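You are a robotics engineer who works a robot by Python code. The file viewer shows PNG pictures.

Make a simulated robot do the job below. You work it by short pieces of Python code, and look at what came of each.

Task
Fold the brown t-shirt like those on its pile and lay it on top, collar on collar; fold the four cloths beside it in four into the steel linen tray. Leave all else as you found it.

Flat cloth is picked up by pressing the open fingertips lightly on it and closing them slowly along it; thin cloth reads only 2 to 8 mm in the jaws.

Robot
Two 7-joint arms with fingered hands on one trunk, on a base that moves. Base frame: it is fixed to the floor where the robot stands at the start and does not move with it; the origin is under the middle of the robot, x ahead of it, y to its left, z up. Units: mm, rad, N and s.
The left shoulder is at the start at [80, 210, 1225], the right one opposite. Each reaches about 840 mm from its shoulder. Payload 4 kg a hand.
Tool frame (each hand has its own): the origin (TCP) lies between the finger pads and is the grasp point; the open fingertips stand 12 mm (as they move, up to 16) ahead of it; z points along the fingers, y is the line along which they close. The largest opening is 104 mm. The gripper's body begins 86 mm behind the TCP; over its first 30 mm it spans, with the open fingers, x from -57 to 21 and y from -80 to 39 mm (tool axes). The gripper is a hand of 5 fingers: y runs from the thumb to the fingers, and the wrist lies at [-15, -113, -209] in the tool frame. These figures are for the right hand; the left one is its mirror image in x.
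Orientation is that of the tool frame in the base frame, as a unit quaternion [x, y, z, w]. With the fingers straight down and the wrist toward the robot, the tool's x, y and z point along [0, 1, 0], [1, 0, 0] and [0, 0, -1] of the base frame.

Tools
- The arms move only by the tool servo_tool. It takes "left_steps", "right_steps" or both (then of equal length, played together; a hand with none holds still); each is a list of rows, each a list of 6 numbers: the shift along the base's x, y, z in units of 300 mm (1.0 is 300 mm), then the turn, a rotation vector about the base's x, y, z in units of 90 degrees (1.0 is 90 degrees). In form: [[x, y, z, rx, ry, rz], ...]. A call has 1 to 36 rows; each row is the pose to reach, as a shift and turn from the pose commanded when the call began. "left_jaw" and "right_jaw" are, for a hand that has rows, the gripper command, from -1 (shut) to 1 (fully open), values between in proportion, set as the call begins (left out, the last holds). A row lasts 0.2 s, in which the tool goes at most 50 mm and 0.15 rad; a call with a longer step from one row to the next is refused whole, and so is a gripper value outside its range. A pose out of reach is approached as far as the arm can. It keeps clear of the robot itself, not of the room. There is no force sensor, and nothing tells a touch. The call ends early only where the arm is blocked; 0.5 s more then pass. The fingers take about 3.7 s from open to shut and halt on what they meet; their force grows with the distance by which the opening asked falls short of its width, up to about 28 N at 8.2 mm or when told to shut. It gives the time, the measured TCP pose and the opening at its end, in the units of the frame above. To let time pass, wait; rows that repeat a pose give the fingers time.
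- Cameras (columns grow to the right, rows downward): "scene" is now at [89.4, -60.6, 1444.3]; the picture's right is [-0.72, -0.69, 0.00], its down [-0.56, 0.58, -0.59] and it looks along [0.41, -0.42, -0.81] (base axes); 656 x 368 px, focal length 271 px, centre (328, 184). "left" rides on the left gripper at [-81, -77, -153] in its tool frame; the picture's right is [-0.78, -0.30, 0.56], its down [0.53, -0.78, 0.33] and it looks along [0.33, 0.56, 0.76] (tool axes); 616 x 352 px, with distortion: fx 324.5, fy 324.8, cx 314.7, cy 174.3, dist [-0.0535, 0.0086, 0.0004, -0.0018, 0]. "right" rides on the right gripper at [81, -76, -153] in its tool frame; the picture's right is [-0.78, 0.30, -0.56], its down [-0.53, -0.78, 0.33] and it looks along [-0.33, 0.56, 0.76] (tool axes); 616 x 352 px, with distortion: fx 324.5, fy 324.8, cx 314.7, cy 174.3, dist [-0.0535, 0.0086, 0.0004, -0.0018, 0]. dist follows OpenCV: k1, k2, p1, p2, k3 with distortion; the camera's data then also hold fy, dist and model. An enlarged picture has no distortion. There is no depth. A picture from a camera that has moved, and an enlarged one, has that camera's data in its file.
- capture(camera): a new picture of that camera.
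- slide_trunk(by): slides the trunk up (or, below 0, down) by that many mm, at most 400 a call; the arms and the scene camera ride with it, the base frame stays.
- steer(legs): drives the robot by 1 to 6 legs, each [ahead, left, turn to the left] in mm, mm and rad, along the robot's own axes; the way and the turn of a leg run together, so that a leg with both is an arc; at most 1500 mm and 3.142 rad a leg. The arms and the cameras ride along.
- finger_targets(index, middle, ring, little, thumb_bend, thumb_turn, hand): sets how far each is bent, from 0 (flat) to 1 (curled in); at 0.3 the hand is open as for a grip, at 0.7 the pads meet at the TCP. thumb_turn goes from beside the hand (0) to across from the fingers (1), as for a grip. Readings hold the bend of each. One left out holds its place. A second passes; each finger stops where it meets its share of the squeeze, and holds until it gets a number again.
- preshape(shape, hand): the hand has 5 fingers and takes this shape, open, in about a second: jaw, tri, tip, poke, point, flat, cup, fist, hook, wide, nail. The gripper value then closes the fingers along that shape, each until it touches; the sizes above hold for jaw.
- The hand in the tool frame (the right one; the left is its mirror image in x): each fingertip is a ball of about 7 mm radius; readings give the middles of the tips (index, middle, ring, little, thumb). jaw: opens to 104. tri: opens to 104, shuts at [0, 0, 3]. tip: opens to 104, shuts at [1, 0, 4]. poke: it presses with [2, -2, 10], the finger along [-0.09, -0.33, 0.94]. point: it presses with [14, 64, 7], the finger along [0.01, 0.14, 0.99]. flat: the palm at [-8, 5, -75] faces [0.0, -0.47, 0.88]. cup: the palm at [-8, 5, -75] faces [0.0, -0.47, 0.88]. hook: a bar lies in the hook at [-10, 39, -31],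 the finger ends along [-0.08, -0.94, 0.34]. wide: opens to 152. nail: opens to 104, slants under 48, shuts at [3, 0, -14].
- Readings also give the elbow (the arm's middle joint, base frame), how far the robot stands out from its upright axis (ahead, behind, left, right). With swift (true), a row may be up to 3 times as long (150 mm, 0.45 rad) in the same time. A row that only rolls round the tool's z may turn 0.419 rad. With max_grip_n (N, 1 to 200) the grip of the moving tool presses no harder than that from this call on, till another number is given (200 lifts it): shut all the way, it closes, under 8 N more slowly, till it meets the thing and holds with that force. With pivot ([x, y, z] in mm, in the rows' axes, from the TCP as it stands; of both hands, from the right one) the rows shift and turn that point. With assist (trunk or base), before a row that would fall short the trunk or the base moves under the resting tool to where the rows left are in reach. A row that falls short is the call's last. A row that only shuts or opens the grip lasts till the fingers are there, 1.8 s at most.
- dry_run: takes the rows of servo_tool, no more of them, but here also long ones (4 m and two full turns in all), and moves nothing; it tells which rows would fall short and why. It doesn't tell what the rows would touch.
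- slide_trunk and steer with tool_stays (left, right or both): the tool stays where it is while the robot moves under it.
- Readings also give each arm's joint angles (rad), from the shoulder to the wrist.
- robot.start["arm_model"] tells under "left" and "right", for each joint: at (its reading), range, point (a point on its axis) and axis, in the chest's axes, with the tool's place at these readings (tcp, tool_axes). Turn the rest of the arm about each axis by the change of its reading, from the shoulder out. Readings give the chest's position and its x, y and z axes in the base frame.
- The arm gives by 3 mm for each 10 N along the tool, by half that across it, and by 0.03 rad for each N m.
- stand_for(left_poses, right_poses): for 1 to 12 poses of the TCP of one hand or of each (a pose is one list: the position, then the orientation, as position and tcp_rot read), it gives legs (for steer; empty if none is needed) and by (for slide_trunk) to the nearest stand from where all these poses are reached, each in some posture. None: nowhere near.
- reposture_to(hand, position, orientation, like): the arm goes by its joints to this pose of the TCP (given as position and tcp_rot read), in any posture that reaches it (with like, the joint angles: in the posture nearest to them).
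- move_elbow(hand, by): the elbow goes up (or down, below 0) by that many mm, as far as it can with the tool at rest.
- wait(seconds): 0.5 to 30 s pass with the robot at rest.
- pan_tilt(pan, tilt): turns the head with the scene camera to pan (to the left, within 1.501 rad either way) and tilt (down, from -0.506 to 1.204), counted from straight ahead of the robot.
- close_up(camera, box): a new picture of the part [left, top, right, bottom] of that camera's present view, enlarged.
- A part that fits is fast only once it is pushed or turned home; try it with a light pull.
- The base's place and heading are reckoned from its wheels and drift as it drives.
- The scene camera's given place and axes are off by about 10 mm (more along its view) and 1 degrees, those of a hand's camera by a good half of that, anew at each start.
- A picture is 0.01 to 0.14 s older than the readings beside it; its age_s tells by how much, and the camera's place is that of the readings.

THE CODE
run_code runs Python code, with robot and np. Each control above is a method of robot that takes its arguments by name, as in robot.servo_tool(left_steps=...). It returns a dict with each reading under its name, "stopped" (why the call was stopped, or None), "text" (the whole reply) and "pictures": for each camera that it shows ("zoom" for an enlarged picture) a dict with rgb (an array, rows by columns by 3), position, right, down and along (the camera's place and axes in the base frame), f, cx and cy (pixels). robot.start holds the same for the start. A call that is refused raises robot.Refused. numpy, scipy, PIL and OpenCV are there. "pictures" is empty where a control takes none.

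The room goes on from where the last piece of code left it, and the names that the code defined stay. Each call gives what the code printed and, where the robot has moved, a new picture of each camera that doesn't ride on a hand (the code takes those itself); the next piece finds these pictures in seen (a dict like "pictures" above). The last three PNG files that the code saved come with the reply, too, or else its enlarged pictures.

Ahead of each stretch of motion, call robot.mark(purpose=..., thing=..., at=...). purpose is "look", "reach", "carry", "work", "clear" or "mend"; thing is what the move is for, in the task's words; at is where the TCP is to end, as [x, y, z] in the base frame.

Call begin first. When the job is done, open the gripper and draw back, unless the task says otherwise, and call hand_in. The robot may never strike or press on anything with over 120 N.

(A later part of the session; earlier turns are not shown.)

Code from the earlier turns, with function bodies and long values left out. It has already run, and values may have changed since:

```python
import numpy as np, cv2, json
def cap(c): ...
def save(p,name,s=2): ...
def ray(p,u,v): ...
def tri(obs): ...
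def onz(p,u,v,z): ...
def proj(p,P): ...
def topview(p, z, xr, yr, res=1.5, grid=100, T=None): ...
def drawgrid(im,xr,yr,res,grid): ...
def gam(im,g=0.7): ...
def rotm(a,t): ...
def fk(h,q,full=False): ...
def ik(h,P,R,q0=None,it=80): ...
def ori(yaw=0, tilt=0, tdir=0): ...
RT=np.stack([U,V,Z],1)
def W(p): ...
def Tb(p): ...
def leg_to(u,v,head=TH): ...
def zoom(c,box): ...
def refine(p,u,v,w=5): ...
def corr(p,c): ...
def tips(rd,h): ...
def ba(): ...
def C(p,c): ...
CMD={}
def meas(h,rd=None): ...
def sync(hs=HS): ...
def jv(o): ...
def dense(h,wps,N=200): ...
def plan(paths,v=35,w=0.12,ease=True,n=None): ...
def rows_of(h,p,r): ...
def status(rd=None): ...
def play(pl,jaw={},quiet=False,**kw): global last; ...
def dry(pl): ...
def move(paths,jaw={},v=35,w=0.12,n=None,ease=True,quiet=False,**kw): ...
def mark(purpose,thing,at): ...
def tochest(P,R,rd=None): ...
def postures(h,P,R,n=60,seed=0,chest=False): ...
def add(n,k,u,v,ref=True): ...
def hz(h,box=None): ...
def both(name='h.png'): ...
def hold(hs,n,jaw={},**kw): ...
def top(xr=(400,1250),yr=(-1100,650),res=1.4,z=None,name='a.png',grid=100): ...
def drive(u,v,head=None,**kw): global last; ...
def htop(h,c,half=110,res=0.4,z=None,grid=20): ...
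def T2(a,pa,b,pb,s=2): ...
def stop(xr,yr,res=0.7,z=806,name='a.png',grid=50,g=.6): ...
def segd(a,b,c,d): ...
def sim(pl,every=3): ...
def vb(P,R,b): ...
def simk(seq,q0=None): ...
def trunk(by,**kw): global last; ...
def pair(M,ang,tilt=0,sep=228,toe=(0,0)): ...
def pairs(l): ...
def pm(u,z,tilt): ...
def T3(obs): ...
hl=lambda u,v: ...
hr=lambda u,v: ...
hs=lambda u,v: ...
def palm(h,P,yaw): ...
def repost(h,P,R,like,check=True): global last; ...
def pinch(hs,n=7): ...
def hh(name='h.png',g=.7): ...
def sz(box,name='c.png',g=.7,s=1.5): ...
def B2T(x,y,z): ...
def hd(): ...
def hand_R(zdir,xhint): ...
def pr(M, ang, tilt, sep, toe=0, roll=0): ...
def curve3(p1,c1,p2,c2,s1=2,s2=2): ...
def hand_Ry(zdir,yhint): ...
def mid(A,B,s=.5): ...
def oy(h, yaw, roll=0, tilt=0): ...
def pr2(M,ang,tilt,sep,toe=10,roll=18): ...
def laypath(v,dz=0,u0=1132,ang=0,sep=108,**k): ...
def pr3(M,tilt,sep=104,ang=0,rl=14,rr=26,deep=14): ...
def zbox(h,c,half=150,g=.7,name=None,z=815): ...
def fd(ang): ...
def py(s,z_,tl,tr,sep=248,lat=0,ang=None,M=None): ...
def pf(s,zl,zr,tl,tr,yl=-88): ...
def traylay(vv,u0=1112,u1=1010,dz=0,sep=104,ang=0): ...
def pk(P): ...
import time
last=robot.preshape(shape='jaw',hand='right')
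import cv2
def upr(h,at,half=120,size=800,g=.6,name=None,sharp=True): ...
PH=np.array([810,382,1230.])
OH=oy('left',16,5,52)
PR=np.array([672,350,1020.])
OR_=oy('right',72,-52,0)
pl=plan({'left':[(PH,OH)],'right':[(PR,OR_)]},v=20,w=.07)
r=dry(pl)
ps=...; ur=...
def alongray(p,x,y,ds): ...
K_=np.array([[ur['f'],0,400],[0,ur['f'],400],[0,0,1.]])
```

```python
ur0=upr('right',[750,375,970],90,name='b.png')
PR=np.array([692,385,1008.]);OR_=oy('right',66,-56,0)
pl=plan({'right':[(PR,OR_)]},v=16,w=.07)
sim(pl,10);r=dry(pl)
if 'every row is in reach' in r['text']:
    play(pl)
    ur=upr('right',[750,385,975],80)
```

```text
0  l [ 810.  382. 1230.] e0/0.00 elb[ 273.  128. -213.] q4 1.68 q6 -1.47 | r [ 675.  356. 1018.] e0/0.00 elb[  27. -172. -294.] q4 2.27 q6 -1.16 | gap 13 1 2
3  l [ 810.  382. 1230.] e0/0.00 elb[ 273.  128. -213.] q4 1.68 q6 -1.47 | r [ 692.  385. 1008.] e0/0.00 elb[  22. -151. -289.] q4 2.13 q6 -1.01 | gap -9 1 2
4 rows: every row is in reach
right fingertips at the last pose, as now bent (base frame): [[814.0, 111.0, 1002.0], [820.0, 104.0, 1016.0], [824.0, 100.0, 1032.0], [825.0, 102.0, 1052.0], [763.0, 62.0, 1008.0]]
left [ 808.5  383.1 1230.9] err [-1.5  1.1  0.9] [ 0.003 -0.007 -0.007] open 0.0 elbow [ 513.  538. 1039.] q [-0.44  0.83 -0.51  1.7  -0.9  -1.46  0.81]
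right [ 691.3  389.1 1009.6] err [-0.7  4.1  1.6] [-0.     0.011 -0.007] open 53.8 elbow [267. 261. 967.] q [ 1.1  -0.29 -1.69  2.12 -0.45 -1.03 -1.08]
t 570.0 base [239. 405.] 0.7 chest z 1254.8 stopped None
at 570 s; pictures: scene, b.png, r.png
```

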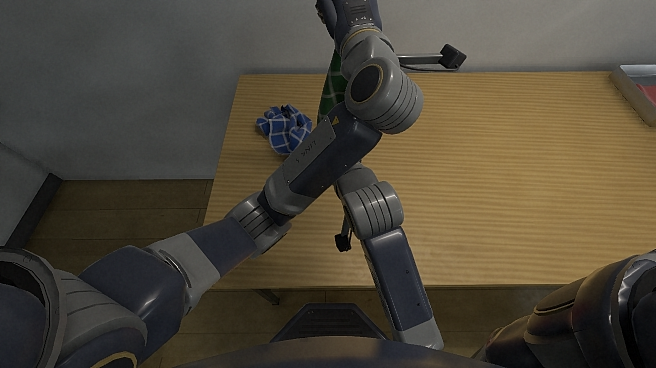

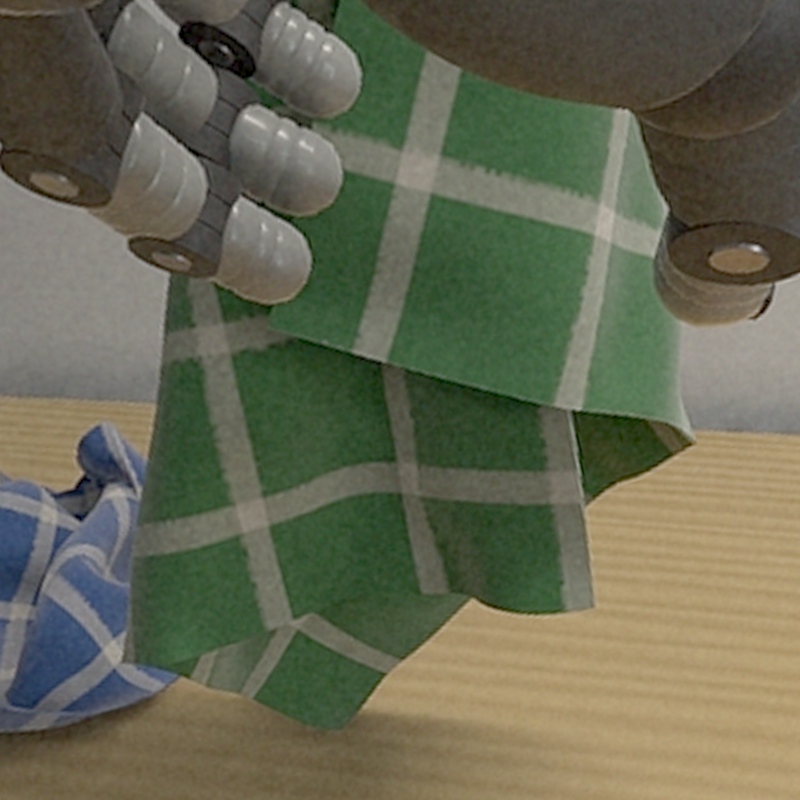

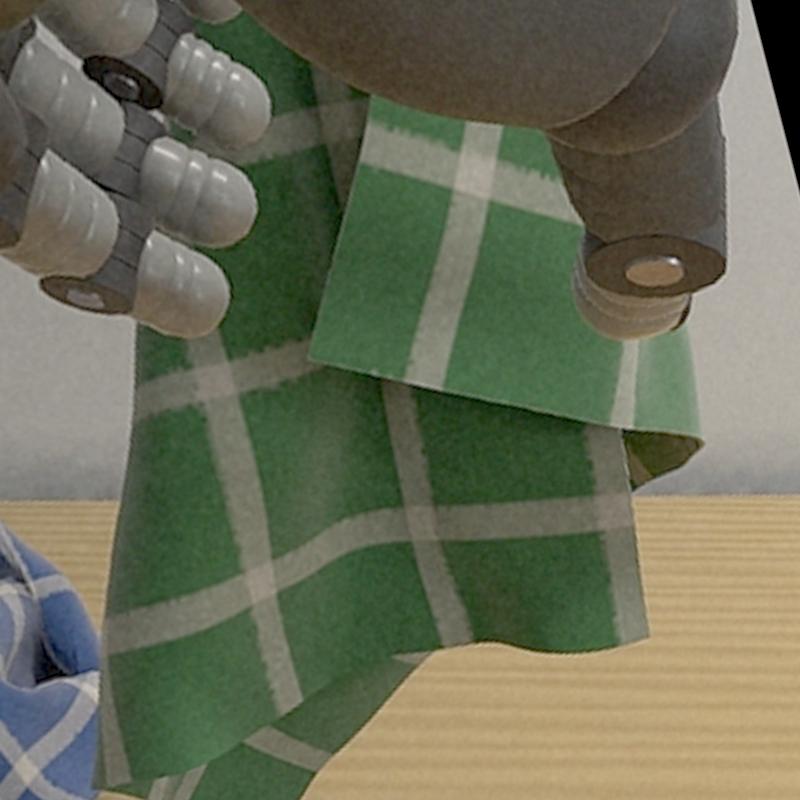

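```python
pts={'corner':((267,331),(308,357)),'s1':((372,358),(424,385)),'s2':((570,409),(622,426)),'x':((417,173),(473,177)),
'inner':((594,607),(649,636)),'innerx':((406,477),(420,523)),'innerx2':((213,340),(214,383)),'innerx3':((253,514),(261,584)),'innerx4':((568,487),(613,512))}
G={}
for k,(a,b_) in pts.items():
    G[k],e=T3([(ur0,*a),(ur,*b_)]);print(k,G[k],e)
print(Tb(ur['position']).round(0),Tb(tips(last,'right')).round(0))
d=lambda a,b:np.linalg.norm(G[a]-G[b]).round(1)
print(d('corner','s1'),d('s1','s2'),d('s1','x'),d('innerx','innerx3'),d('innerx3','innerx2'),d('innerx','innerx4'),np.linalg.norm(G['corner']-meas('left')[0]),np.linalg.norm(G['inner']-meas('left')[0]))
```

```text
corner [743. 403. 986.] [0.8, 0.8]
s1 [747.3 380.6 979.5] [0.9, 0.9]
s2 [763.1 337.2 965.7] [0.3, 0.3]
x [ 751.1  371.2 1019.7] [0.9, 0.9]
inner [760.  329.4 917.7] [1.2, 1.2]
innerx [788.4 379.2 935.8] [0.0, 0.0]
innerx2 [774.  425.4 974.4] [1.0, 1.0]
innerx3 [770.2 416.  929.3] [1.3, 1.3]
innerx4 [769.3 336.9 944. ] [0.6, 0.6]
[ 516.  391. 1030.] [[ 705.  421. 1003.]
 [ 714.  417. 1016.]
 [ 719.  414. 1031.]
 [ 720.  417. 1051.]
 [ 679.  356. 1008.]]
23.7 48.2 41.5 41.6 46.2 47.1 254.27372771375855 321.45235753172096
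at 570 s; pictures: none, as the robot has not moved
```

```python
P1=PR+[36,-2,-5];P2=PR+[51,-10,-6];P3=PR+[55,-28,-6]
mark('reach','green cloth (second corner)',P3)
pl=plan({'right':[(P1,OR_),(P2,OR_),(P3,OR_)]},v=14)
sim(pl,10);r=dry(pl)
if 'every row is in reach' in r['text']:
    play(pl)
    print(Tb(tips(last,'right')).round(0))
    ur=upr('right',[750,375,990],60)
```

```text
0  l [ 810.  382. 1230.] e0/0.00 elb[ 273.  128. -213.] q4 1.67 q6 -1.47 | r [ 699.  385. 1007.] e0/0.00 elb[  28. -149. -290.] q4 2.11 q6 -1.01 | gap -9 1 2
5  l [ 810.  382. 1230.] e0/0.00 elb[ 273.  128. -213.] q4 1.67 q6 -1.47 | r [ 747.  357. 1002.] e0/0.00 elb[  54. -117. -285.] q4 2.02 q6 -0.98 | gap 14 1 1
6 rows: every row is in reach
right fingertips at the last pose, as now bent (base frame): [[854.0, 64.0, 996.0], [860.0, 57.0, 1010.0], [864.0, 53.0, 1026.0], [865.0, 55.0, 1046.0], [803.0, 14.0, 1002.0]]
left [ 808.5  383.1 1230.9] err [-1.5  1.1  0.9] [ 0.003 -0.007 -0.007] open 0.0 elbow [ 513.  538. 1039.] q [-0.44  0.83 -0.51  1.7  -0.9  -1.47  0.81]
right [ 746.4  360.6 1004.1] err [-0.6  3.6  2.1] [-0.001  0.009 -0.005] open 53.8 elbow [297. 299. 974.] q [ 1.51 -0.37 -1.83  2.02 -0.23 -1.   -1.37]
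t 571.8 base [239. 405.] 0.7 chest z 1254.8 stopped None
[[ 760.  393.  997.]
 [ 769.  389. 1011.]
 [ 774.  386. 1026.]
 [ 775.  388. 1046.]
 [ 735.  328. 1002.]]
at 572 s; pictures: scene, r.png
```

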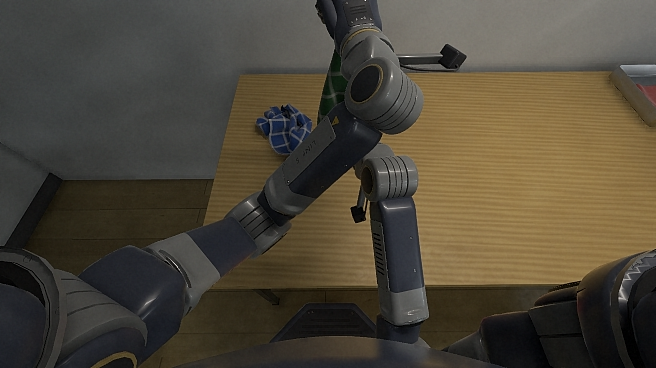

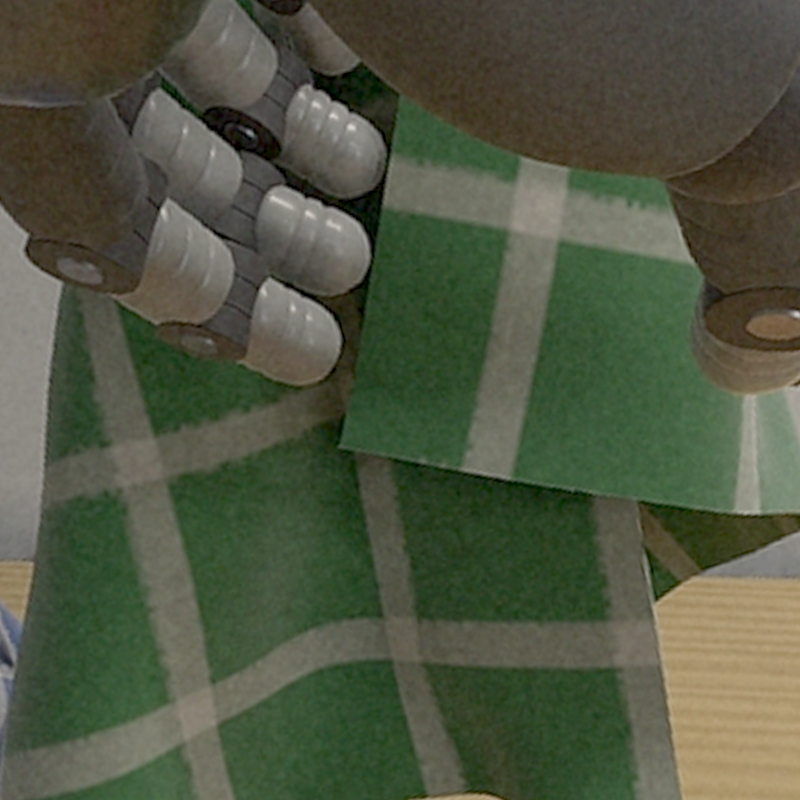

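```python
def pnp(p,obj,img):
    K_=np.array([[p['f'],0,p['cx']],[0,p['f'],p['cy']],[0,0,1.]]);A=np.stack([p['right'],p['down'],p['along']],1)
    ok,rv,tv,err=cv2.solvePnPGeneric(np.array(obj,float),np.array(img,float),K_,None,flags=cv2.SOLVEPNP_IPPE)
    for r_,t_,e in zip(rv,tv,err):
        print(Tb(p['position']+A@t_.ravel()).round(1),(RT.T@A@cv2.Rodrigues(r_)[0]).T.round(2).tolist(),e.round(2))
pnp(ur,[[0,0,0],[23.7,0,0],[23.7,41.5,0],[0,41.5,0]],[[341,446],[488,477],[540,212],[386,182]])
print(alongray(ur,341,446,[170,180,190,200]),Tb(ur['position']).round(0))
ur2=upr('right',[750,375,990],60,name='b.png')
ul=upr('left',[790,380,1140],110)
```

```text
[757.6 384.8 981.1] [[-0.12, -0.98, -0.17], [-0.01, -0.17, 0.98], [-0.99, 0.12, 0.01]] [0.52]
[748.3 384.2 983. ] [[0.15, -0.97, -0.21], [0.28, -0.16, 0.95], [-0.95, -0.2, 0.25]] [2.03]
[[736.0, 382.0, 986.0], [745.0, 383.0, 984.0], [755.0, 385.0, 982.0], [765.0, 386.0, 979.0]] [ 571.  362. 1024.]
at 575 s; pictures: b.png, l.png
```

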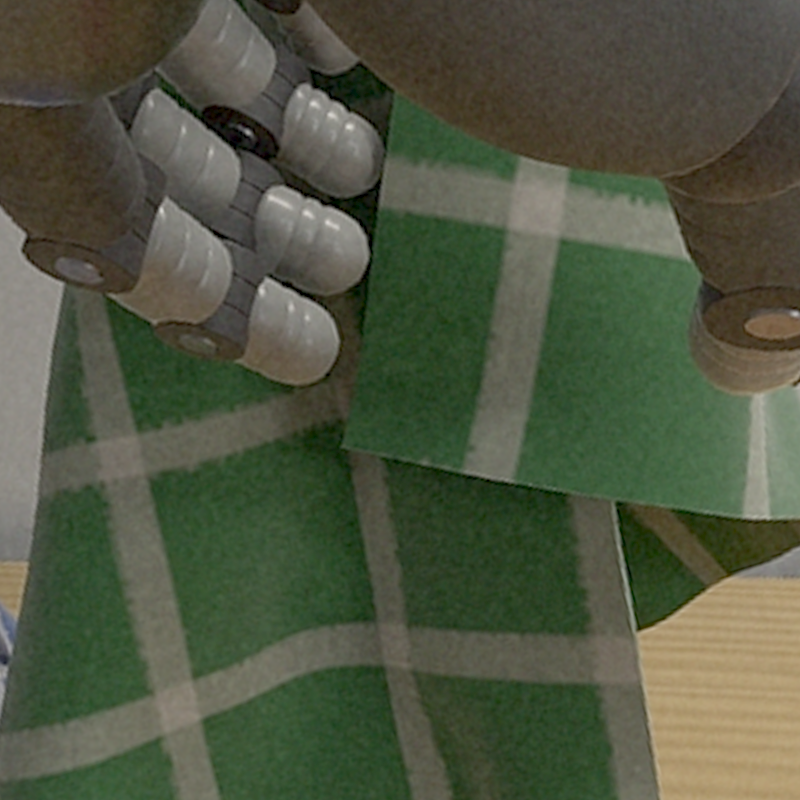

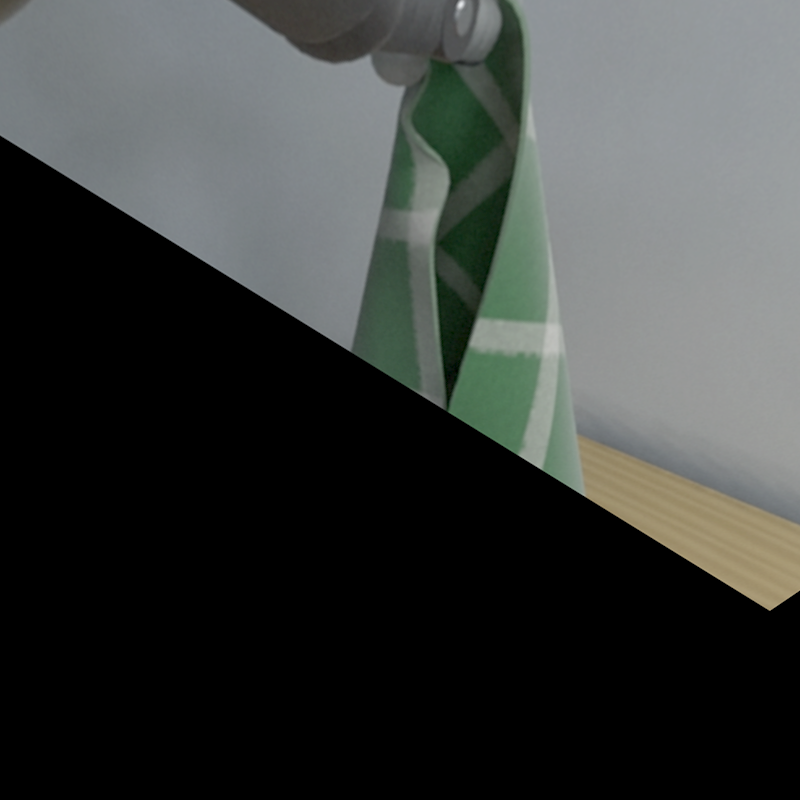

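```python
P4=P3+[3,20,0];P5=P3+[17,18,-2]
OR2=oy('right',62,-58,0)
pl=plan({'right':[(P4,OR_),(P5,OR2)]},v=10,w=.05)
r=dry(pl)
if 'every row is in reach' in r['text']:
    play(pl)
    print(Tb(tips(last,'right')).round(0))
    time.sleep(1)
    ur3=upr('right',[750,385,990],60)
```

```text
5 rows: every row is in reach
right fingertips at the last pose, as now bent (base frame): [[878.0, 72.0, 994.0], [884.0, 65.0, 1009.0], [887.0, 61.0, 1024.0], [888.0, 63.0, 1044.0], [824.0, 26.0, 1000.0]]
left [ 808.4  383.3 1230.9] err [-1.6  1.3  0.9] [ 0.003 -0.007 -0.007] open 0.0 elbow [ 513.  538. 1039.] q [-0.44  0.83 -0.51  1.7  -0.9  -1.47  0.81]
right [ 763.4  378.7 1001.7] err [-0.6  3.7  1.7] [-0.001  0.007 -0.007] open 53.8 elbow [296. 328. 986.] q [ 1.52 -0.48 -1.86  1.91 -0.42 -0.88 -1.3 ]
t 576.7 base [239. 405.] 0.7 chest z 1254.8 stopped None
[[ 780.  410.  995.]
 [ 787.  405. 1008.]
 [ 792.  402. 1024.]
 [ 792.  405. 1044.]
 [ 749.  347. 1000.]]
at 578 s; pictures: scene, r.png
```

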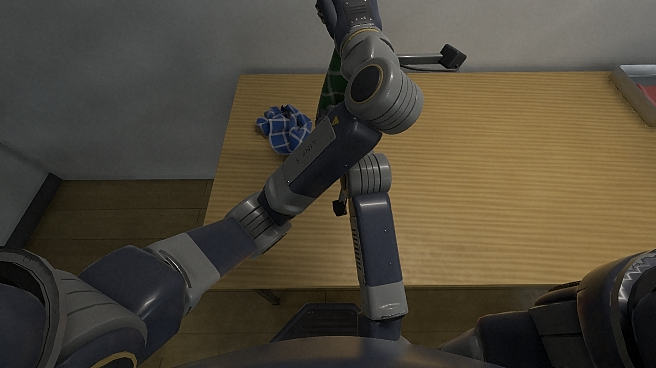

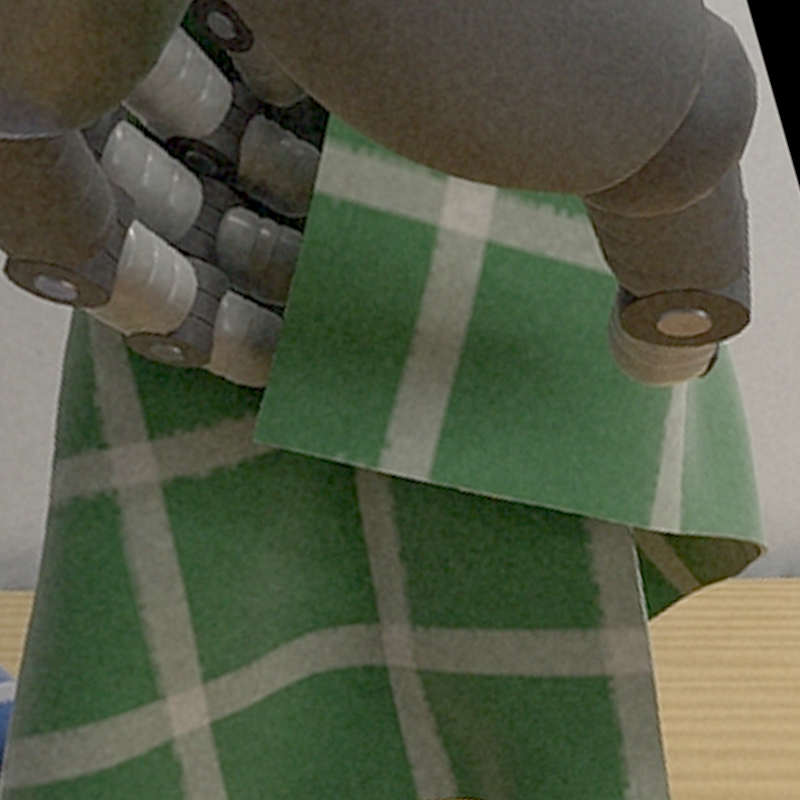

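```python
pnp(ur3,[[0,0,0],[23.7,0,0],[23.7,41.5,0],[0,41.5,0]],[[255,441],[405,475],[464,218],[320,166]])
print(alongray(ur3,255,441,[160,170,180,190]),Tb(ur3['position']).round(0))
```

```text
[743.2 406.3 985.6] [[0.22, -0.93, -0.3], [0.27, -0.23, 0.93], [-0.94, -0.29, 0.2]] [1.34]
[756.9 406.7 983.5] [[-0.3, -0.92, -0.25], [-0.11, -0.23, 0.97], [-0.95, 0.32, -0.03]] [5.18]
[[745.0, 406.0, 985.0], [754.0, 407.0, 983.0], [764.0, 408.0, 981.0], [774.0, 409.0, 979.0]] [ 588.  393. 1016.]
at 578 s; pictures: none, as the robot has not moved
```

```python
P6=P5+[-13,9,-1]
play(plan({'right':[(P6,OR2)]},n=10,ease=False),{'right':0},quiet=True)
hold(['right'],2,quiet=True)
print(last['right_fingertips']);print(Tb(tips(last,'right')).round(0))
ur3=upr('right',[750,385,990],60)
```

```text
[[6.8, 0.5, 4.0], [-12.7, 0.8, 3.7], [-27.1, 0.1, 0.0], [-43.1, 2.0, -11.9], [0.4, -8.0, 2.2]]
[[ 750.  388.  994.]
 [ 759.  383. 1010.]
 [ 763.  381. 1024.]
 [ 763.  383. 1044.]
 [ 748.  379. 1000.]]
at 583 s; pictures: scene, r.png
```

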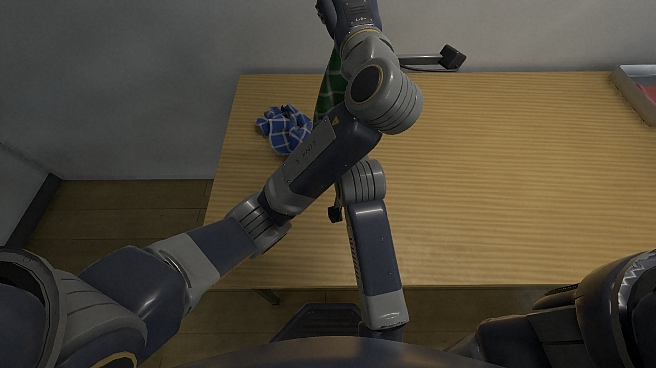

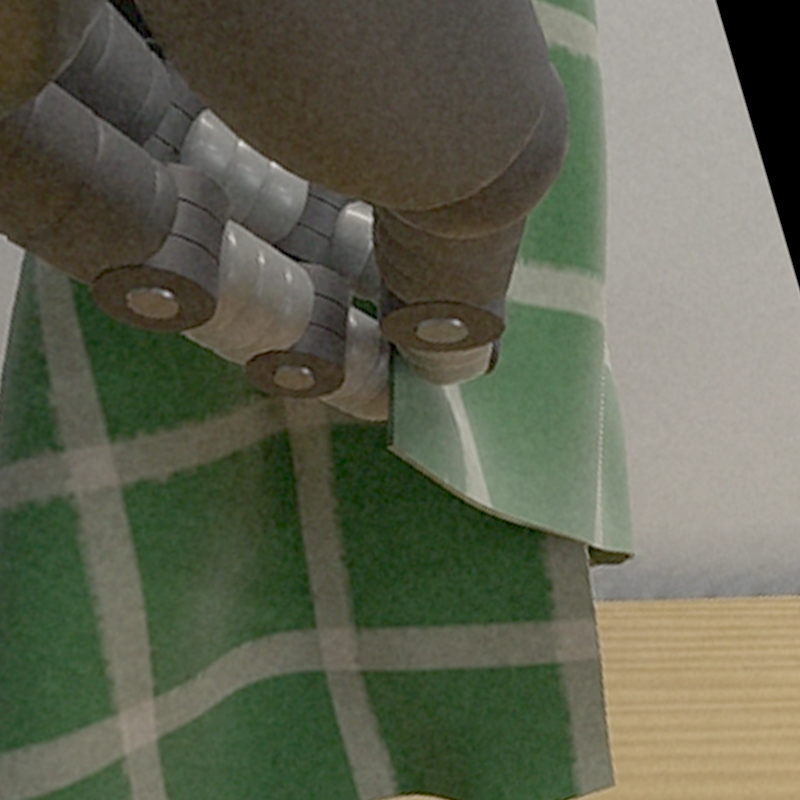

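```python
A2=-45;f=fd(A2);dn=fd(A2+90);B0=np.array([680,380,0.]);SEP=238
def pg_(s,z_,tl,tr,sep=None,lat=0,yr=88,rr=-8):
    M=B0+s*f+lat*dn+[0,0,z_];sep=sep or SEP
    return {'left':(M+dn*sep/2,rotm(dn,-np.radians(tl))@oy('left',A2-5,18)),'right':(M-dn*sep/2,oy('right',yr,rr,tr))}
def un(v): v=np.array(v,float);return v/np.linalg.norm(v)
print(np.linalg.norm(CMD['left'][0]-CMD['right'][0]))
L1=np.array([812,400,1230.]);L2=np.array([790,440,1228.]);L3=np.array([765,465,1205.])
wp=[{'left':(L1,oy('left',5,5,52)),'right':(L1+238*un([-.45,-.3,-.84]),oy('right',72,-45,10))},
{'left':(L2,oy('left',-18,10,52)),'right':(L2+238*un([-.64,-.56,-.52]),oy('right',80,-25,35))},
{'left':(L3,oy('left',-38,14,52)),'right':(L3+238*un([-.7,-.69,-.18]),oy('right',85,-10,50))},pg_(-15,1160,50,50)]
pl=plan(pairs(wp),v=26,w=.1)
print(np.linalg.norm(pl['left'][0]-pl['right'][0],axis=1).round(0))
sim(pl,3);r=dry(pl)
```

```text
238.42399208133395
[237. 236. 236. 238. 238. 238. 238. 238. 237. 237. 238. 238. 236. 235. 237. 239. 239. 238. 238.]
0  l [ 811.  384. 1230.] e0/0.00 elb[ 272.  131. -215.] q4 1.69 q6 -1.45 | r [ 746.  376. 1002.] e0/0.00 elb[  44.  -98. -277.] q4 1.98 q6 -0.91 | gap -2 1 1
3  l [ 812.  397. 1230.] e0/0.00 elb[ 264.  156. -230.] q4 1.83 q6 -1.32 | r [ 711.  333. 1025.] e0/0.00 elb[  61. -133. -290.] q4 2.21 q6 -1.25 | gap 80 1 2
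6  l [ 807.  414. 1230.] e0/0.00 elb[ 251.  188. -245.] q4 1.97 q6 -1.16 | r [ 678.  317. 1055.] e5/0.01 elb[ 100.  -59. -259.] q4 2.29 q6 -1.69 | gap 91 4 2
9  l [ 795.  433. 1229.] e0/0.00 elb[ 237.  222. -255.] q4 2.05 q6 -1.06 | r [ 648.  308. 1090.] e0/0.00 elb[  80. -327. -276.] q4 2.26 q6 -1.27 | gap 124 4 2
12  l [ 780.  451. 1223.] e0/0.00 elb[ 225.  255. -258.] q4 2.03 q6 -1.03 | r [ 619.  303. 1134.] e0/0.00 elb[  90. -353. -263.] q4 2.18 q6 -1.33 | gap 175 4 3
15  l [ 763.  467. 1201.] e0/0.00 elb[ 214.  275. -260.] q4 1.90 q6 -1.11 | r [ 596.  301. 1162.] e0/0.00 elb[  99. -362. -258.] q4 2.08 q6 -1.40 | gap 183 3 3
18  l [ 754.  475. 1160.] e0/0.00 elb[ 209.  281. -262.] q4 1.75 q6 -1.27 | r [ 585.  306. 1160.] e0/0.00 elb[ 102. -364. -256.] q4 2.07 q6 -1.43 | gap 182 3 3
19 rows: right hand would fall short: row 7, 8, 9, 10, 11, 12, 13, 14, 15, 16, 17, 18, 19 (row 7: joint 1 at its end (1 is at the shoulder); short by 5.0 mm and 0.035 rad; another posture of the arm reaches the last pose; with assist the robot looks for a place from which the rows are in reach)
left fingertips at the last pose, as now bent (base frame): [[872.0, 132.0, 1166.0], [886.0, 148.0, 1155.0], [904.0, 147.0, 1157.0], [919.0, 156.0, 1164.0], [874.0, 141.0, 1162.0]]
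right fingertips at the last pose, as now bent (base frame): [[655.0, 64.0, 1159.0], [671.0, 54.0, 1161.0], [682.0, 43.0, 1164.0], [691.0, 29.0, 1175.0], [658.0, 54.0, 1154.0]]
at 585 s; pictures: scene
```

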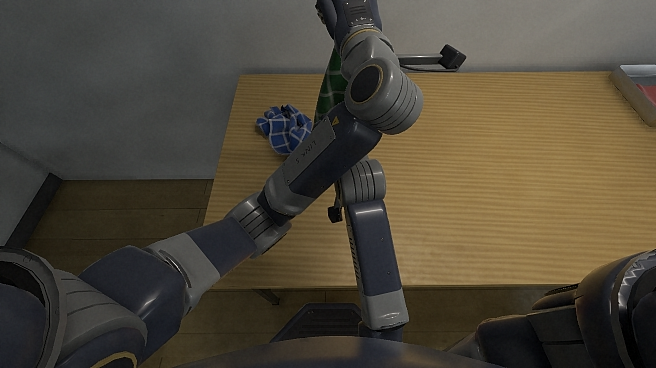

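```python
def tryp(wp,v=26,w=.1,show=False):
    pl=plan(pairs(wp),v=v,w=w);n=len(pl['left'][0]);idx=np.unique(np.linspace(0,n-1,min(n,36)).astype(int))
    r=robot.dry_run(**{h+'_steps':rows_of(h,p[idx],r[idx]) for h,(p,r) in pl.items()});print(n,r['text'].split('\n')[0][:260])
    if show: sim(pl,3)
    return pl,'every row is in reach' in r['text']
print(last['right_joint angles'])
opts={}
for nm,(d1,o1,d2,o2,l1,l2) in {'a':([-.35,-.42,-.84],(85,-45,10),[-.5,-.68,-.52],(90,-25,35),[812,385,1230],[790,415,1228]),
 'b':([-.3,-.45,-.84],(80,-50,22),[-.5,-.68,-.52],(88,-30,45),[812,375,1230],[795,405,1228]),
 'c':([-.35,-.42,-.84],(90,-55,5),[-.55,-.66,-.52],(95,-35,30),[812,370,1230],[795,400,1228])}.items():
    L1=np.array(l1,float);L2=np.array(l2,float)
    wp=[{'left':(L1,oy('left',5,5,52)),'right':(L1+238*un(d1),oy('right',*o1))},
    {'left':(L2,oy('left',-18,10,52)),'right':(L2+238*un(d2),oy('right',*o2))},
    {'left':(L3,oy('left',-38,14,52)),'right':(L3+238*un([-.68,-.71,-.18]),oy('right',87,-10,50))},pg_(-15,1160,50,50)]
    opts[nm]=tryp(wp,show=True)
```

```text
[1.433, -0.466, -1.829, 1.93, -0.476, -0.876, -1.236]
20 right hand would fall short: row 5, 6, 7, 8, 9, 10, 11, 12, 13, 14, 15, 16, 17, 18, 19, 20 (row 5: joint 1 at its end (1 is at the shoulder); short by 9.0 mm and 0.052 rad; another posture of the arm reaches the last pose; with assist the robot looks for a pla
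0  l [ 810.  382. 1230.] e0/0.00 elb[ 272.  130. -214.] q4 1.68 q6 -1.46 | r [ 750.  374. 1000.] e0/0.00 elb[  47.  -99. -278.] q4 1.97 q6 -0.91 | gap -0 1 1
3  l [ 812.  383. 1230.] e0/0.00 elb[ 269.  143. -222.] q4 1.76 q6 -1.37 | r [ 740.  315. 1015.] e0/0.00 elb[  88. -104. -281.] q4 2.10 q6 -1.32 | gap 81 4 2
6  l [ 811.  386. 1230.] e0/0.00 elb[ 262.  161. -232.] q4 1.85 q6 -1.26 | r [ 724.  279. 1038.] e65/0.08 elb[  93.  -85. -273.] q4 2.14 q6 -1.53 | gap 106 4 2
9  l [ 801.  399. 1229.] e0/0.00 elb[ 249.  195. -247.] q4 1.98 q6 -1.11 | r [ 697.  258. 1072.] e0/0.00 elb[ 112. -378. -246.] q4 1.96 q6 -1.30 | gap 135 4 2
12  l [ 787.  420. 1227.] e0/0.00 elb[ 236.  232. -255.] q4 2.04 q6 -1.02 | r [ 662.  254. 1112.] e0/0.00 elb[ 112. -386. -240.] q4 1.91 q6 -1.41 | gap 182 3 3
15  l [ 769.  459. 1211.] e0/0.00 elb[ 216.  271. -260.] q4 1.96 q6 -1.05 | r [ 611.  290. 1159.] e0/0.00 elb[ 109. -377. -247.] q4 2.02 q6 -1.40 | gap 181 3 3
18  l [ 755.  474. 1169.] e0/0.00 elb[ 209.  283. -261.] q4 1.78 q6 -1.23 | r [ 587.  305. 1161.] e0/0.00 elb[ 102. -366. -255.] q4 2.06 q6 -1.42 | gap 182 3 3
19  l [ 754.  475. 1160.] e0/0.00 elb[ 208.  283. -261.] q4 1.75 q6 -1.26 | r [ 585.  306. 1160.] e0/0.00 elb[ 101. -365. -255.] q4 2.06 q6 -1.42 | gap 182 3 3
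21 right hand would fall short: row 6 (row 6: joint 1 at its end (1 is at the shoulder); short by 10.0 mm and 0.052 rad; another posture of the arm reaches the last pose; with assist the robot looks for a place from which the rows are in reach)
0  l [ 810.  381. 1230.] e0/0.00 elb[ 273.  129. -214.] q4 1.68 q6 -1.46 | r [ 751.  373. 1000.] e0/0.00 elb[  46. -103. -279.] q4 1.97 q6 -0.89 | gap 2 1 1
3  l [ 812.  376. 1230.] e0/0.00 elb[ 270.  138. -219.] q4 1.73 q6 -1.38 | r [ 747.  304. 1013.] e0/0.00 elb[  61. -183. -299.] q4 2.09 q6 -1.02 | gap 101 4 2
6  l [ 812.  375. 1230.] e0/0.00 elb[ 266.  152. -227.] q4 1.80 q6 -1.29 | r [ 739.  265. 1033.] e0/0.00 elb[  66. -293. -288.] q4 2.02 q6 -1.01 | gap 120 4 2
9  l [ 806.  385. 1229.] e0/0.00 elb[ 255.  183. -241.] q4 1.93 q6 -1.13 | r [ 714.  249. 1064.] e0/0.00 elb[  74. -337. -271.] q4 1.95 q6 -1.16 | gap 141 4 2
12  l [ 795.  404. 1228.] e0/0.00 elb[ 243.  219. -251.] q4 2.01 q6 -1.02 | r [ 676.  242. 1102.] e0/0.00 elb[  77. -357. -261.] q4 1.90 q6 -1.31 | gap 182 3 3
15  l [ 776.  446. 1217.] e0/0.00 elb[ 223.  264. -258.] q4 2.00 q6 -1.01 | r [ 626.  276. 1149.] e0/0.00 elb[  89. -384. -244.] q4 2.00 q6 -1.33 | gap 181 3 3
18  l [ 758.  472. 1185.] e0/0.00 elb[ 211.  283. -260.] q4 1.84 q6 -1.17 | r [ 592.  303. 1162.] e0/0.00 elb[  94. -387. -241.] q4 2.06 q6 -1.34 | gap 182 3 3
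20  l [ 754.  475. 1160.] e0/0.00 elb[ 208.  285. -261.] q4 1.75 q6 -1.25 | r [ 585.  306. 1160.] e0/0.00 elb[  93. -386. -242.] q4 2.06 q6 -1.35 | gap 182 3 3
21 right hand would fall short: row 5, 6, 7, 8, 9, 10, 11, 12, 13, 14, 15, 16, 17, 18, 19, 20, 21 (row 5: joint 1 at its end (1 is at the shoulder); short by 6.0 mm and 0.035 rad; another posture of the arm reaches the last pose; with assist the robot looks for a
0  l [ 810.  380. 1230.] e0/0.00 elb[ 273.  129. -214.] q4 1.68 q6 -1.46 | r [ 750.  372. 1000.] e0/0.00 elb[  47. -104. -280.] q4 1.97 q6 -0.90 | gap 1 1 1
3  l [ 812.  371. 1230.] e0/0.00 elb[ 270.  137. -219.] q4 1.72 q6 -1.38 | r [ 741.  301. 1015.] e0/0.00 elb[  72. -155. -295.] q4 2.12 q6 -1.20 | gap 92 4 2
6  l [ 812.  371. 1230.] e0/0.00 elb[ 265.  154. -228.] q4 1.81 q6 -1.26 | r [ 723.  264. 1038.] e0/0.00 elb[  87. -336. -272.] q4 2.07 q6 -1.15 | gap 105 4 2
9  l [ 804.  384. 1229.] e0/0.00 elb[ 253.  188. -243.] q4 1.95 q6 -1.11 | r [ 692.  248. 1075.] e0/0.00 elb[  95. -368. -254.] q4 2.02 q6 -1.31 | gap 126 4 2
12  l [ 792.  406. 1227.] e0/0.00 elb[ 242.  226. -252.] q4 2.01 q6 -1.01 | r [ 657.  245. 1113.] e0/0.00 elb[  99. -384. -243.] q4 1.97 q6 -1.42 | gap 175 4 2
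15  l [ 775.  448. 1216.] e0/0.00 elb[ 222.  266. -258.] q4 1.99 q6 -1.02 | r [ 620.  279. 1153.] e0/0.00 elb[ 107. -386. -241.] q4 2.02 q6 -1.40 | gap 181 3 3
18  l [ 759.  471. 1186.] e0/0.00 elb[ 212.  283. -260.] q4 1.84 q6 -1.17 | r [ 593.  302. 1162.] e0/0.00 elb[ 101. -372. -251.] q4 2.05 q6 -1.39 | gap 182 3 3
20  l [ 754.  475. 1160.] e0/0.00 elb[ 208.  285. -261.] q4 1.75 q6 -1.25 | r [ 585.  306. 1160.] e0/0.00 elb[ 100. -369. -253.] q4 2.06 q6 -1.41 | gap 182 3 3
at 585 s; pictures: scene
```

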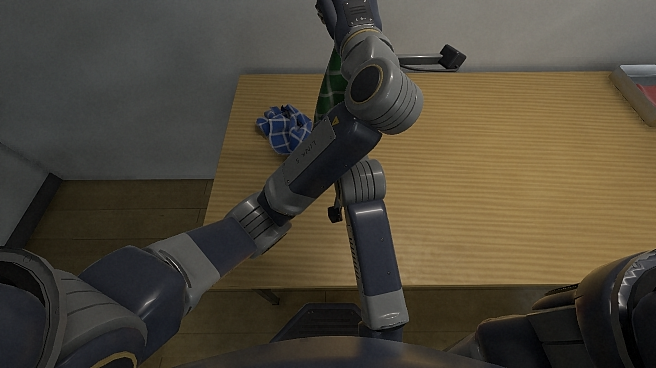

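```python
for nm,(d1,o1,d2,o2,l1,l2) in {'d':([-.42,-.36,-.84],(78,-56,25),[-.58,-.62,-.52],(86,-32,46),[805,380,1230],[790,410,1228]),
 'e':([-.35,-.42,-.84],(78,-58,32),[-.55,-.66,-.52],(86,-34,48),[805,378,1230],[790,410,1228]),
 'f':([-.45,-.33,-.84],(82,-60,30),[-.6,-.6,-.52],(88,-36,48),[800,378,1230],[785,412,1228])}.items():
    L1=np.array(l1,float);L2=np.array(l2,float)
    wp=[{'left':(L1,oy('left',5,5,52)),'right':(L1+238*un(d1),oy('right',*o1))},
    {'left':(L2,oy('left',-18,10,52)),'right':(L2+238*un(d2),oy('right',*o2))},
    {'left':(L3,oy('left',-38,14,52)),'right':(L3+238*un([-.68,-.71,-.18]),oy('right',87,-14,50))},pg_(-15,1160,50,50)]
    opts[nm]=tryp(wp)
```

```text
21 every row is in reach
22 every row is in reach
22 every row is in reach
at 585 s; pictures: scene
```

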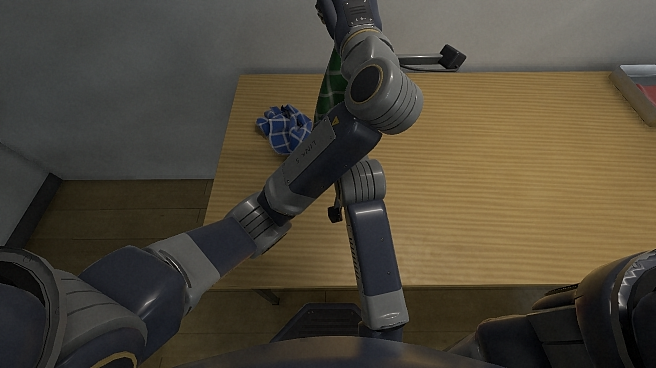

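```python
mark('work','green cloth (spread)',pg_(-15,1160,50,50)['right'][0])
pl=opts['e'][0];print(np.linalg.norm(pl['left'][0]-pl['right'][0],axis=1).max())
play(pl)
print(last['left_fingertips'],last['right_fingertips'])
time.sleep(1)
ps=sz([190,40,510,300],s=2,g=.6)
hh()
```

```text
238.82065120396132
left [ 751.3  475.6 1161.5] err [-2.2  0.8  1.5] [-0.007  0.002  0.   ] open 0.0 elbow [446. 685. 991.] q [ 0.44  0.56 -0.3   1.76  1.46 -1.28 -0.65]
right [ 584.   309.9 1162.3] err [-1.2  3.5  2.3] [-0.011  0.009  0.006] open 0.0 elbow [378.  98. 976.] q [ 0.98  0.44 -0.58  2.08  1.9  -1.62 -0.8 ]
t 590.1 base [239. 405.] 0.7 chest z 1254.6 stopped None
[[-7.2, 9.9, 6.2], [9.6, -6.3, 0.0], [26.8, -0.6, 0.6], [42.7, 1.4, -11.7], [-3.1, 2.1, 2.2]] [[7.1, 0.6, 2.3], [-12.2, 1.7, 4.6], [-26.1, -5.4, -1.0], [-43.1, 1.6, -12.0], [-2.0, -5.9, 2.5]]
at 592 s; pictures: scene, c.png, h.png
```

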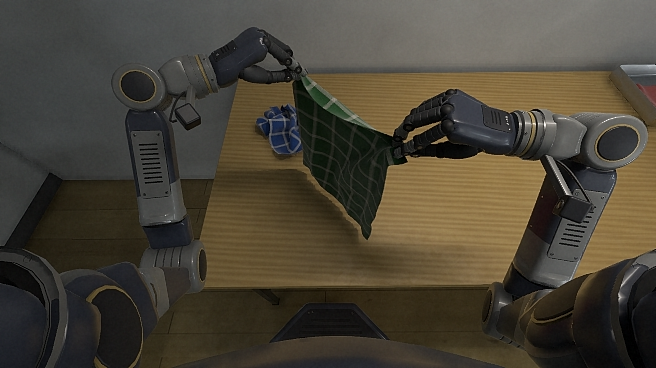

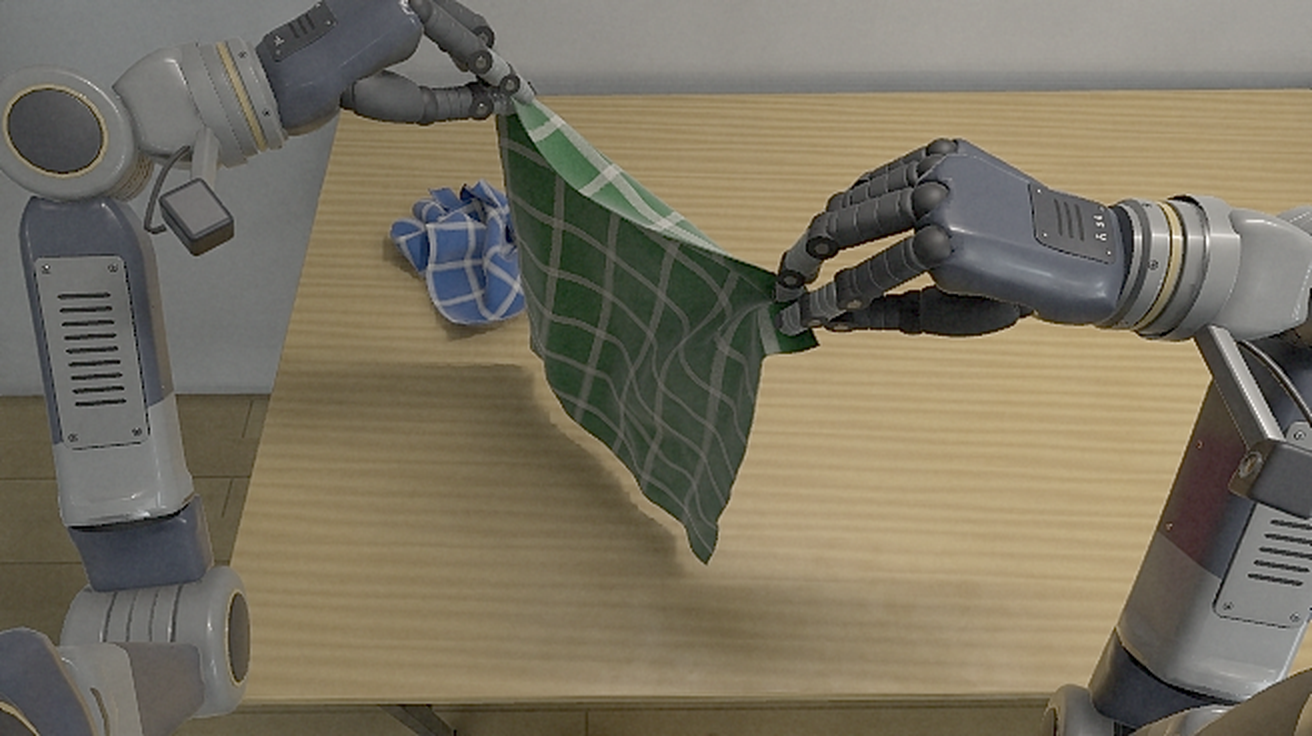

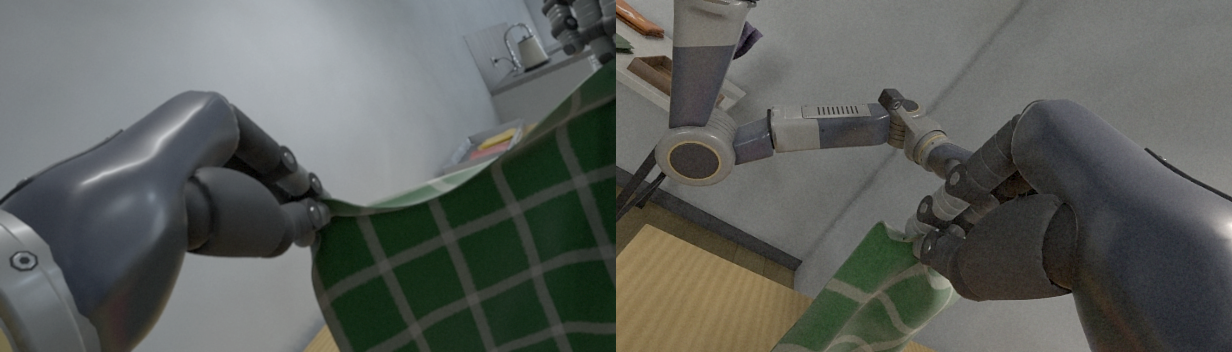

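```python
for z in (830,845,860): print(z,Tb(onz(ps,710/2,563/2,z)).round(0),Tb(onz(ps,540/2,357/2,z)).round(0))
lay=[pg_(-14,1118,50,50),pg_(25,1098,49,49),pg_(88,1045,46,46),pg_(155,985,42,42),pg_(212,938,38,36)]
back=[pg_(150,925,30,28),pg_(85,898,20,18),pg_(30,860,10,8),pg_(5,826,5,2)]
pl,ok=tryp(lay+back,v=28,show=True)
```

```text
830 [563. 314. 830.] [780. 475. 830.]
845 [558. 316. 845.] [770. 473. 845.]
860 [553. 318. 860.] [760. 472. 860.]
24 every row is in reach
0  l [ 754.  475. 1147.] e0/0.00 elb[ 202.  275. -267.] q4 1.74 q6 -1.27 | r [ 585.  306. 1147.] e0/0.00 elb[ 121. -295. -284.] q4 2.06 q6 -1.66 | gap 182 3 3
3  l [ 779.  449. 1100.] e0/0.00 elb[ 197.  264. -271.] q4 1.61 q6 -1.18 | r [ 611.  281. 1100.] e0/0.00 elb[ 115. -289. -287.] q4 1.88 q6 -1.74 | gap 182 3 3
6  l [ 822.  407. 1051.] e0/0.00 elb[ 219.  253. -262.] q4 1.37 q6 -1.04 | r [ 653.  238. 1051.] e0/0.00 elb[ 130. -312. -277.] q4 1.61 q6 -1.80 | gap 182 3 3
9  l [ 862.  366. 1000.] e0/0.00 elb[ 249.  237. -246.] q4 1.08 q6 -0.92 | r [ 694.  198. 1000.] e0/0.00 elb[ 153. -337. -261.] q4 1.31 q6 -1.82 | gap 182 3 3
12  l [909. 319. 947.] e0/0.00 elb[ 297.  198. -205.] q4 0.59 q6 -0.83 | r [741. 151. 947.] e0/0.00 elb[ 192. -366. -229.] q4 0.92 q6 -1.81 | gap 182 3 3
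15  l [874. 354. 926.] e0/0.00 elb[ 274.  231. -227.] q4 0.83 q6 -0.88 | r [706. 186. 926.] e0/0.00 elb[ 153. -343. -258.] q4 1.25 q6 -1.75 | gap 182 3 3
18  l [823. 405. 897.] e0/0.00 elb[ 242.  260. -247.] q4 1.06 q6 -1.03 | r [655. 237. 897.] e0/0.00 elb[ 107. -293. -287.] q4 1.60 q6 -1.73 | gap 182 3 3
21  l [780. 448. 852.] e0/0.00 elb[ 218.  272. -259.] q4 1.13 q6 -1.17 | r [612. 280. 852.] e0/0.00 elb[  65. -218. -300.] q4 1.79 q6 -1.72 | gap 182 3 3
23  l [768. 461. 826.] e0/0.00 elb[ 212.  273. -262.] q4 1.11 q6 -1.18 | r [599. 292. 826.] e0/0.00 elb[  49. -184. -298.] q4 1.80 q6 -1.68 | gap 182 3 3
at 594 s; pictures: scene
```

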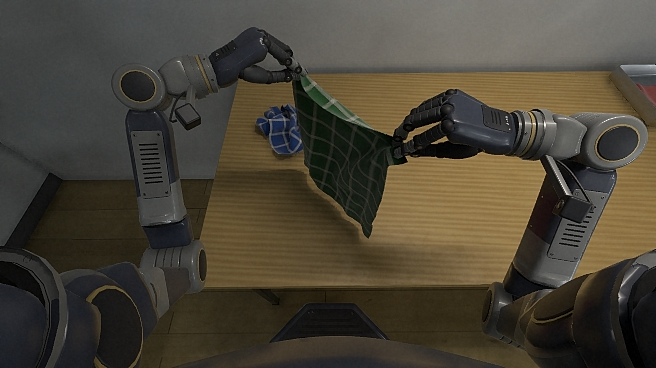

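```python
lay=[pg_(-12,1120,50,50),pg_(25,1098,49,49),pg_(88,1045,46,46),pg_(155,985,42,42),pg_(210,940,38,36)]
mark('work','green cloth (first fold)',lay[-1]['right'][0])
move(pairs(lay),v=26)
print(last['left_fingertips'],last['right_fingertips'])
p=stop((480,1000),(100,640),0.7,z=803,name='a.png')
ps=sz([230,90,470,260],s=2,g=.6)
```

```text
left [912.  315.8 941.3] err [-0.6  0.1  1.3] [-0.007 -0.003  0.004] open 0.0 elbow [ 538.  604. 1050.] q [-0.1   0.88 -0.32  0.57  1.62 -0.83 -1.34]
right [743.2 150.4 941.6] err [-1.1  3.   1.6] [-0.006  0.01   0.002] open 0.0 elbow [ 439.   43. 1024.] q [ 0.88  0.75 -0.61  0.94  1.67 -1.8  -1.74]
t 597.1 base [239. 405.] 0.7 chest z 1255.3 stopped None
[[-7.2, 9.9, 6.2], [10.1, -6.6, 0.8], [26.8, -0.6, 0.6], [42.7, 1.4, -11.7], [-2.5, 1.6, 1.2]] [[7.1, 0.6, 2.3], [-12.2, 1.7, 4.6], [-26.1, -5.4, -1.0], [-43.1, 1.6, -12.0], [-2.0, -4.8, 1.8]]
at 597 s; pictures: scene, a.png, c.png
```

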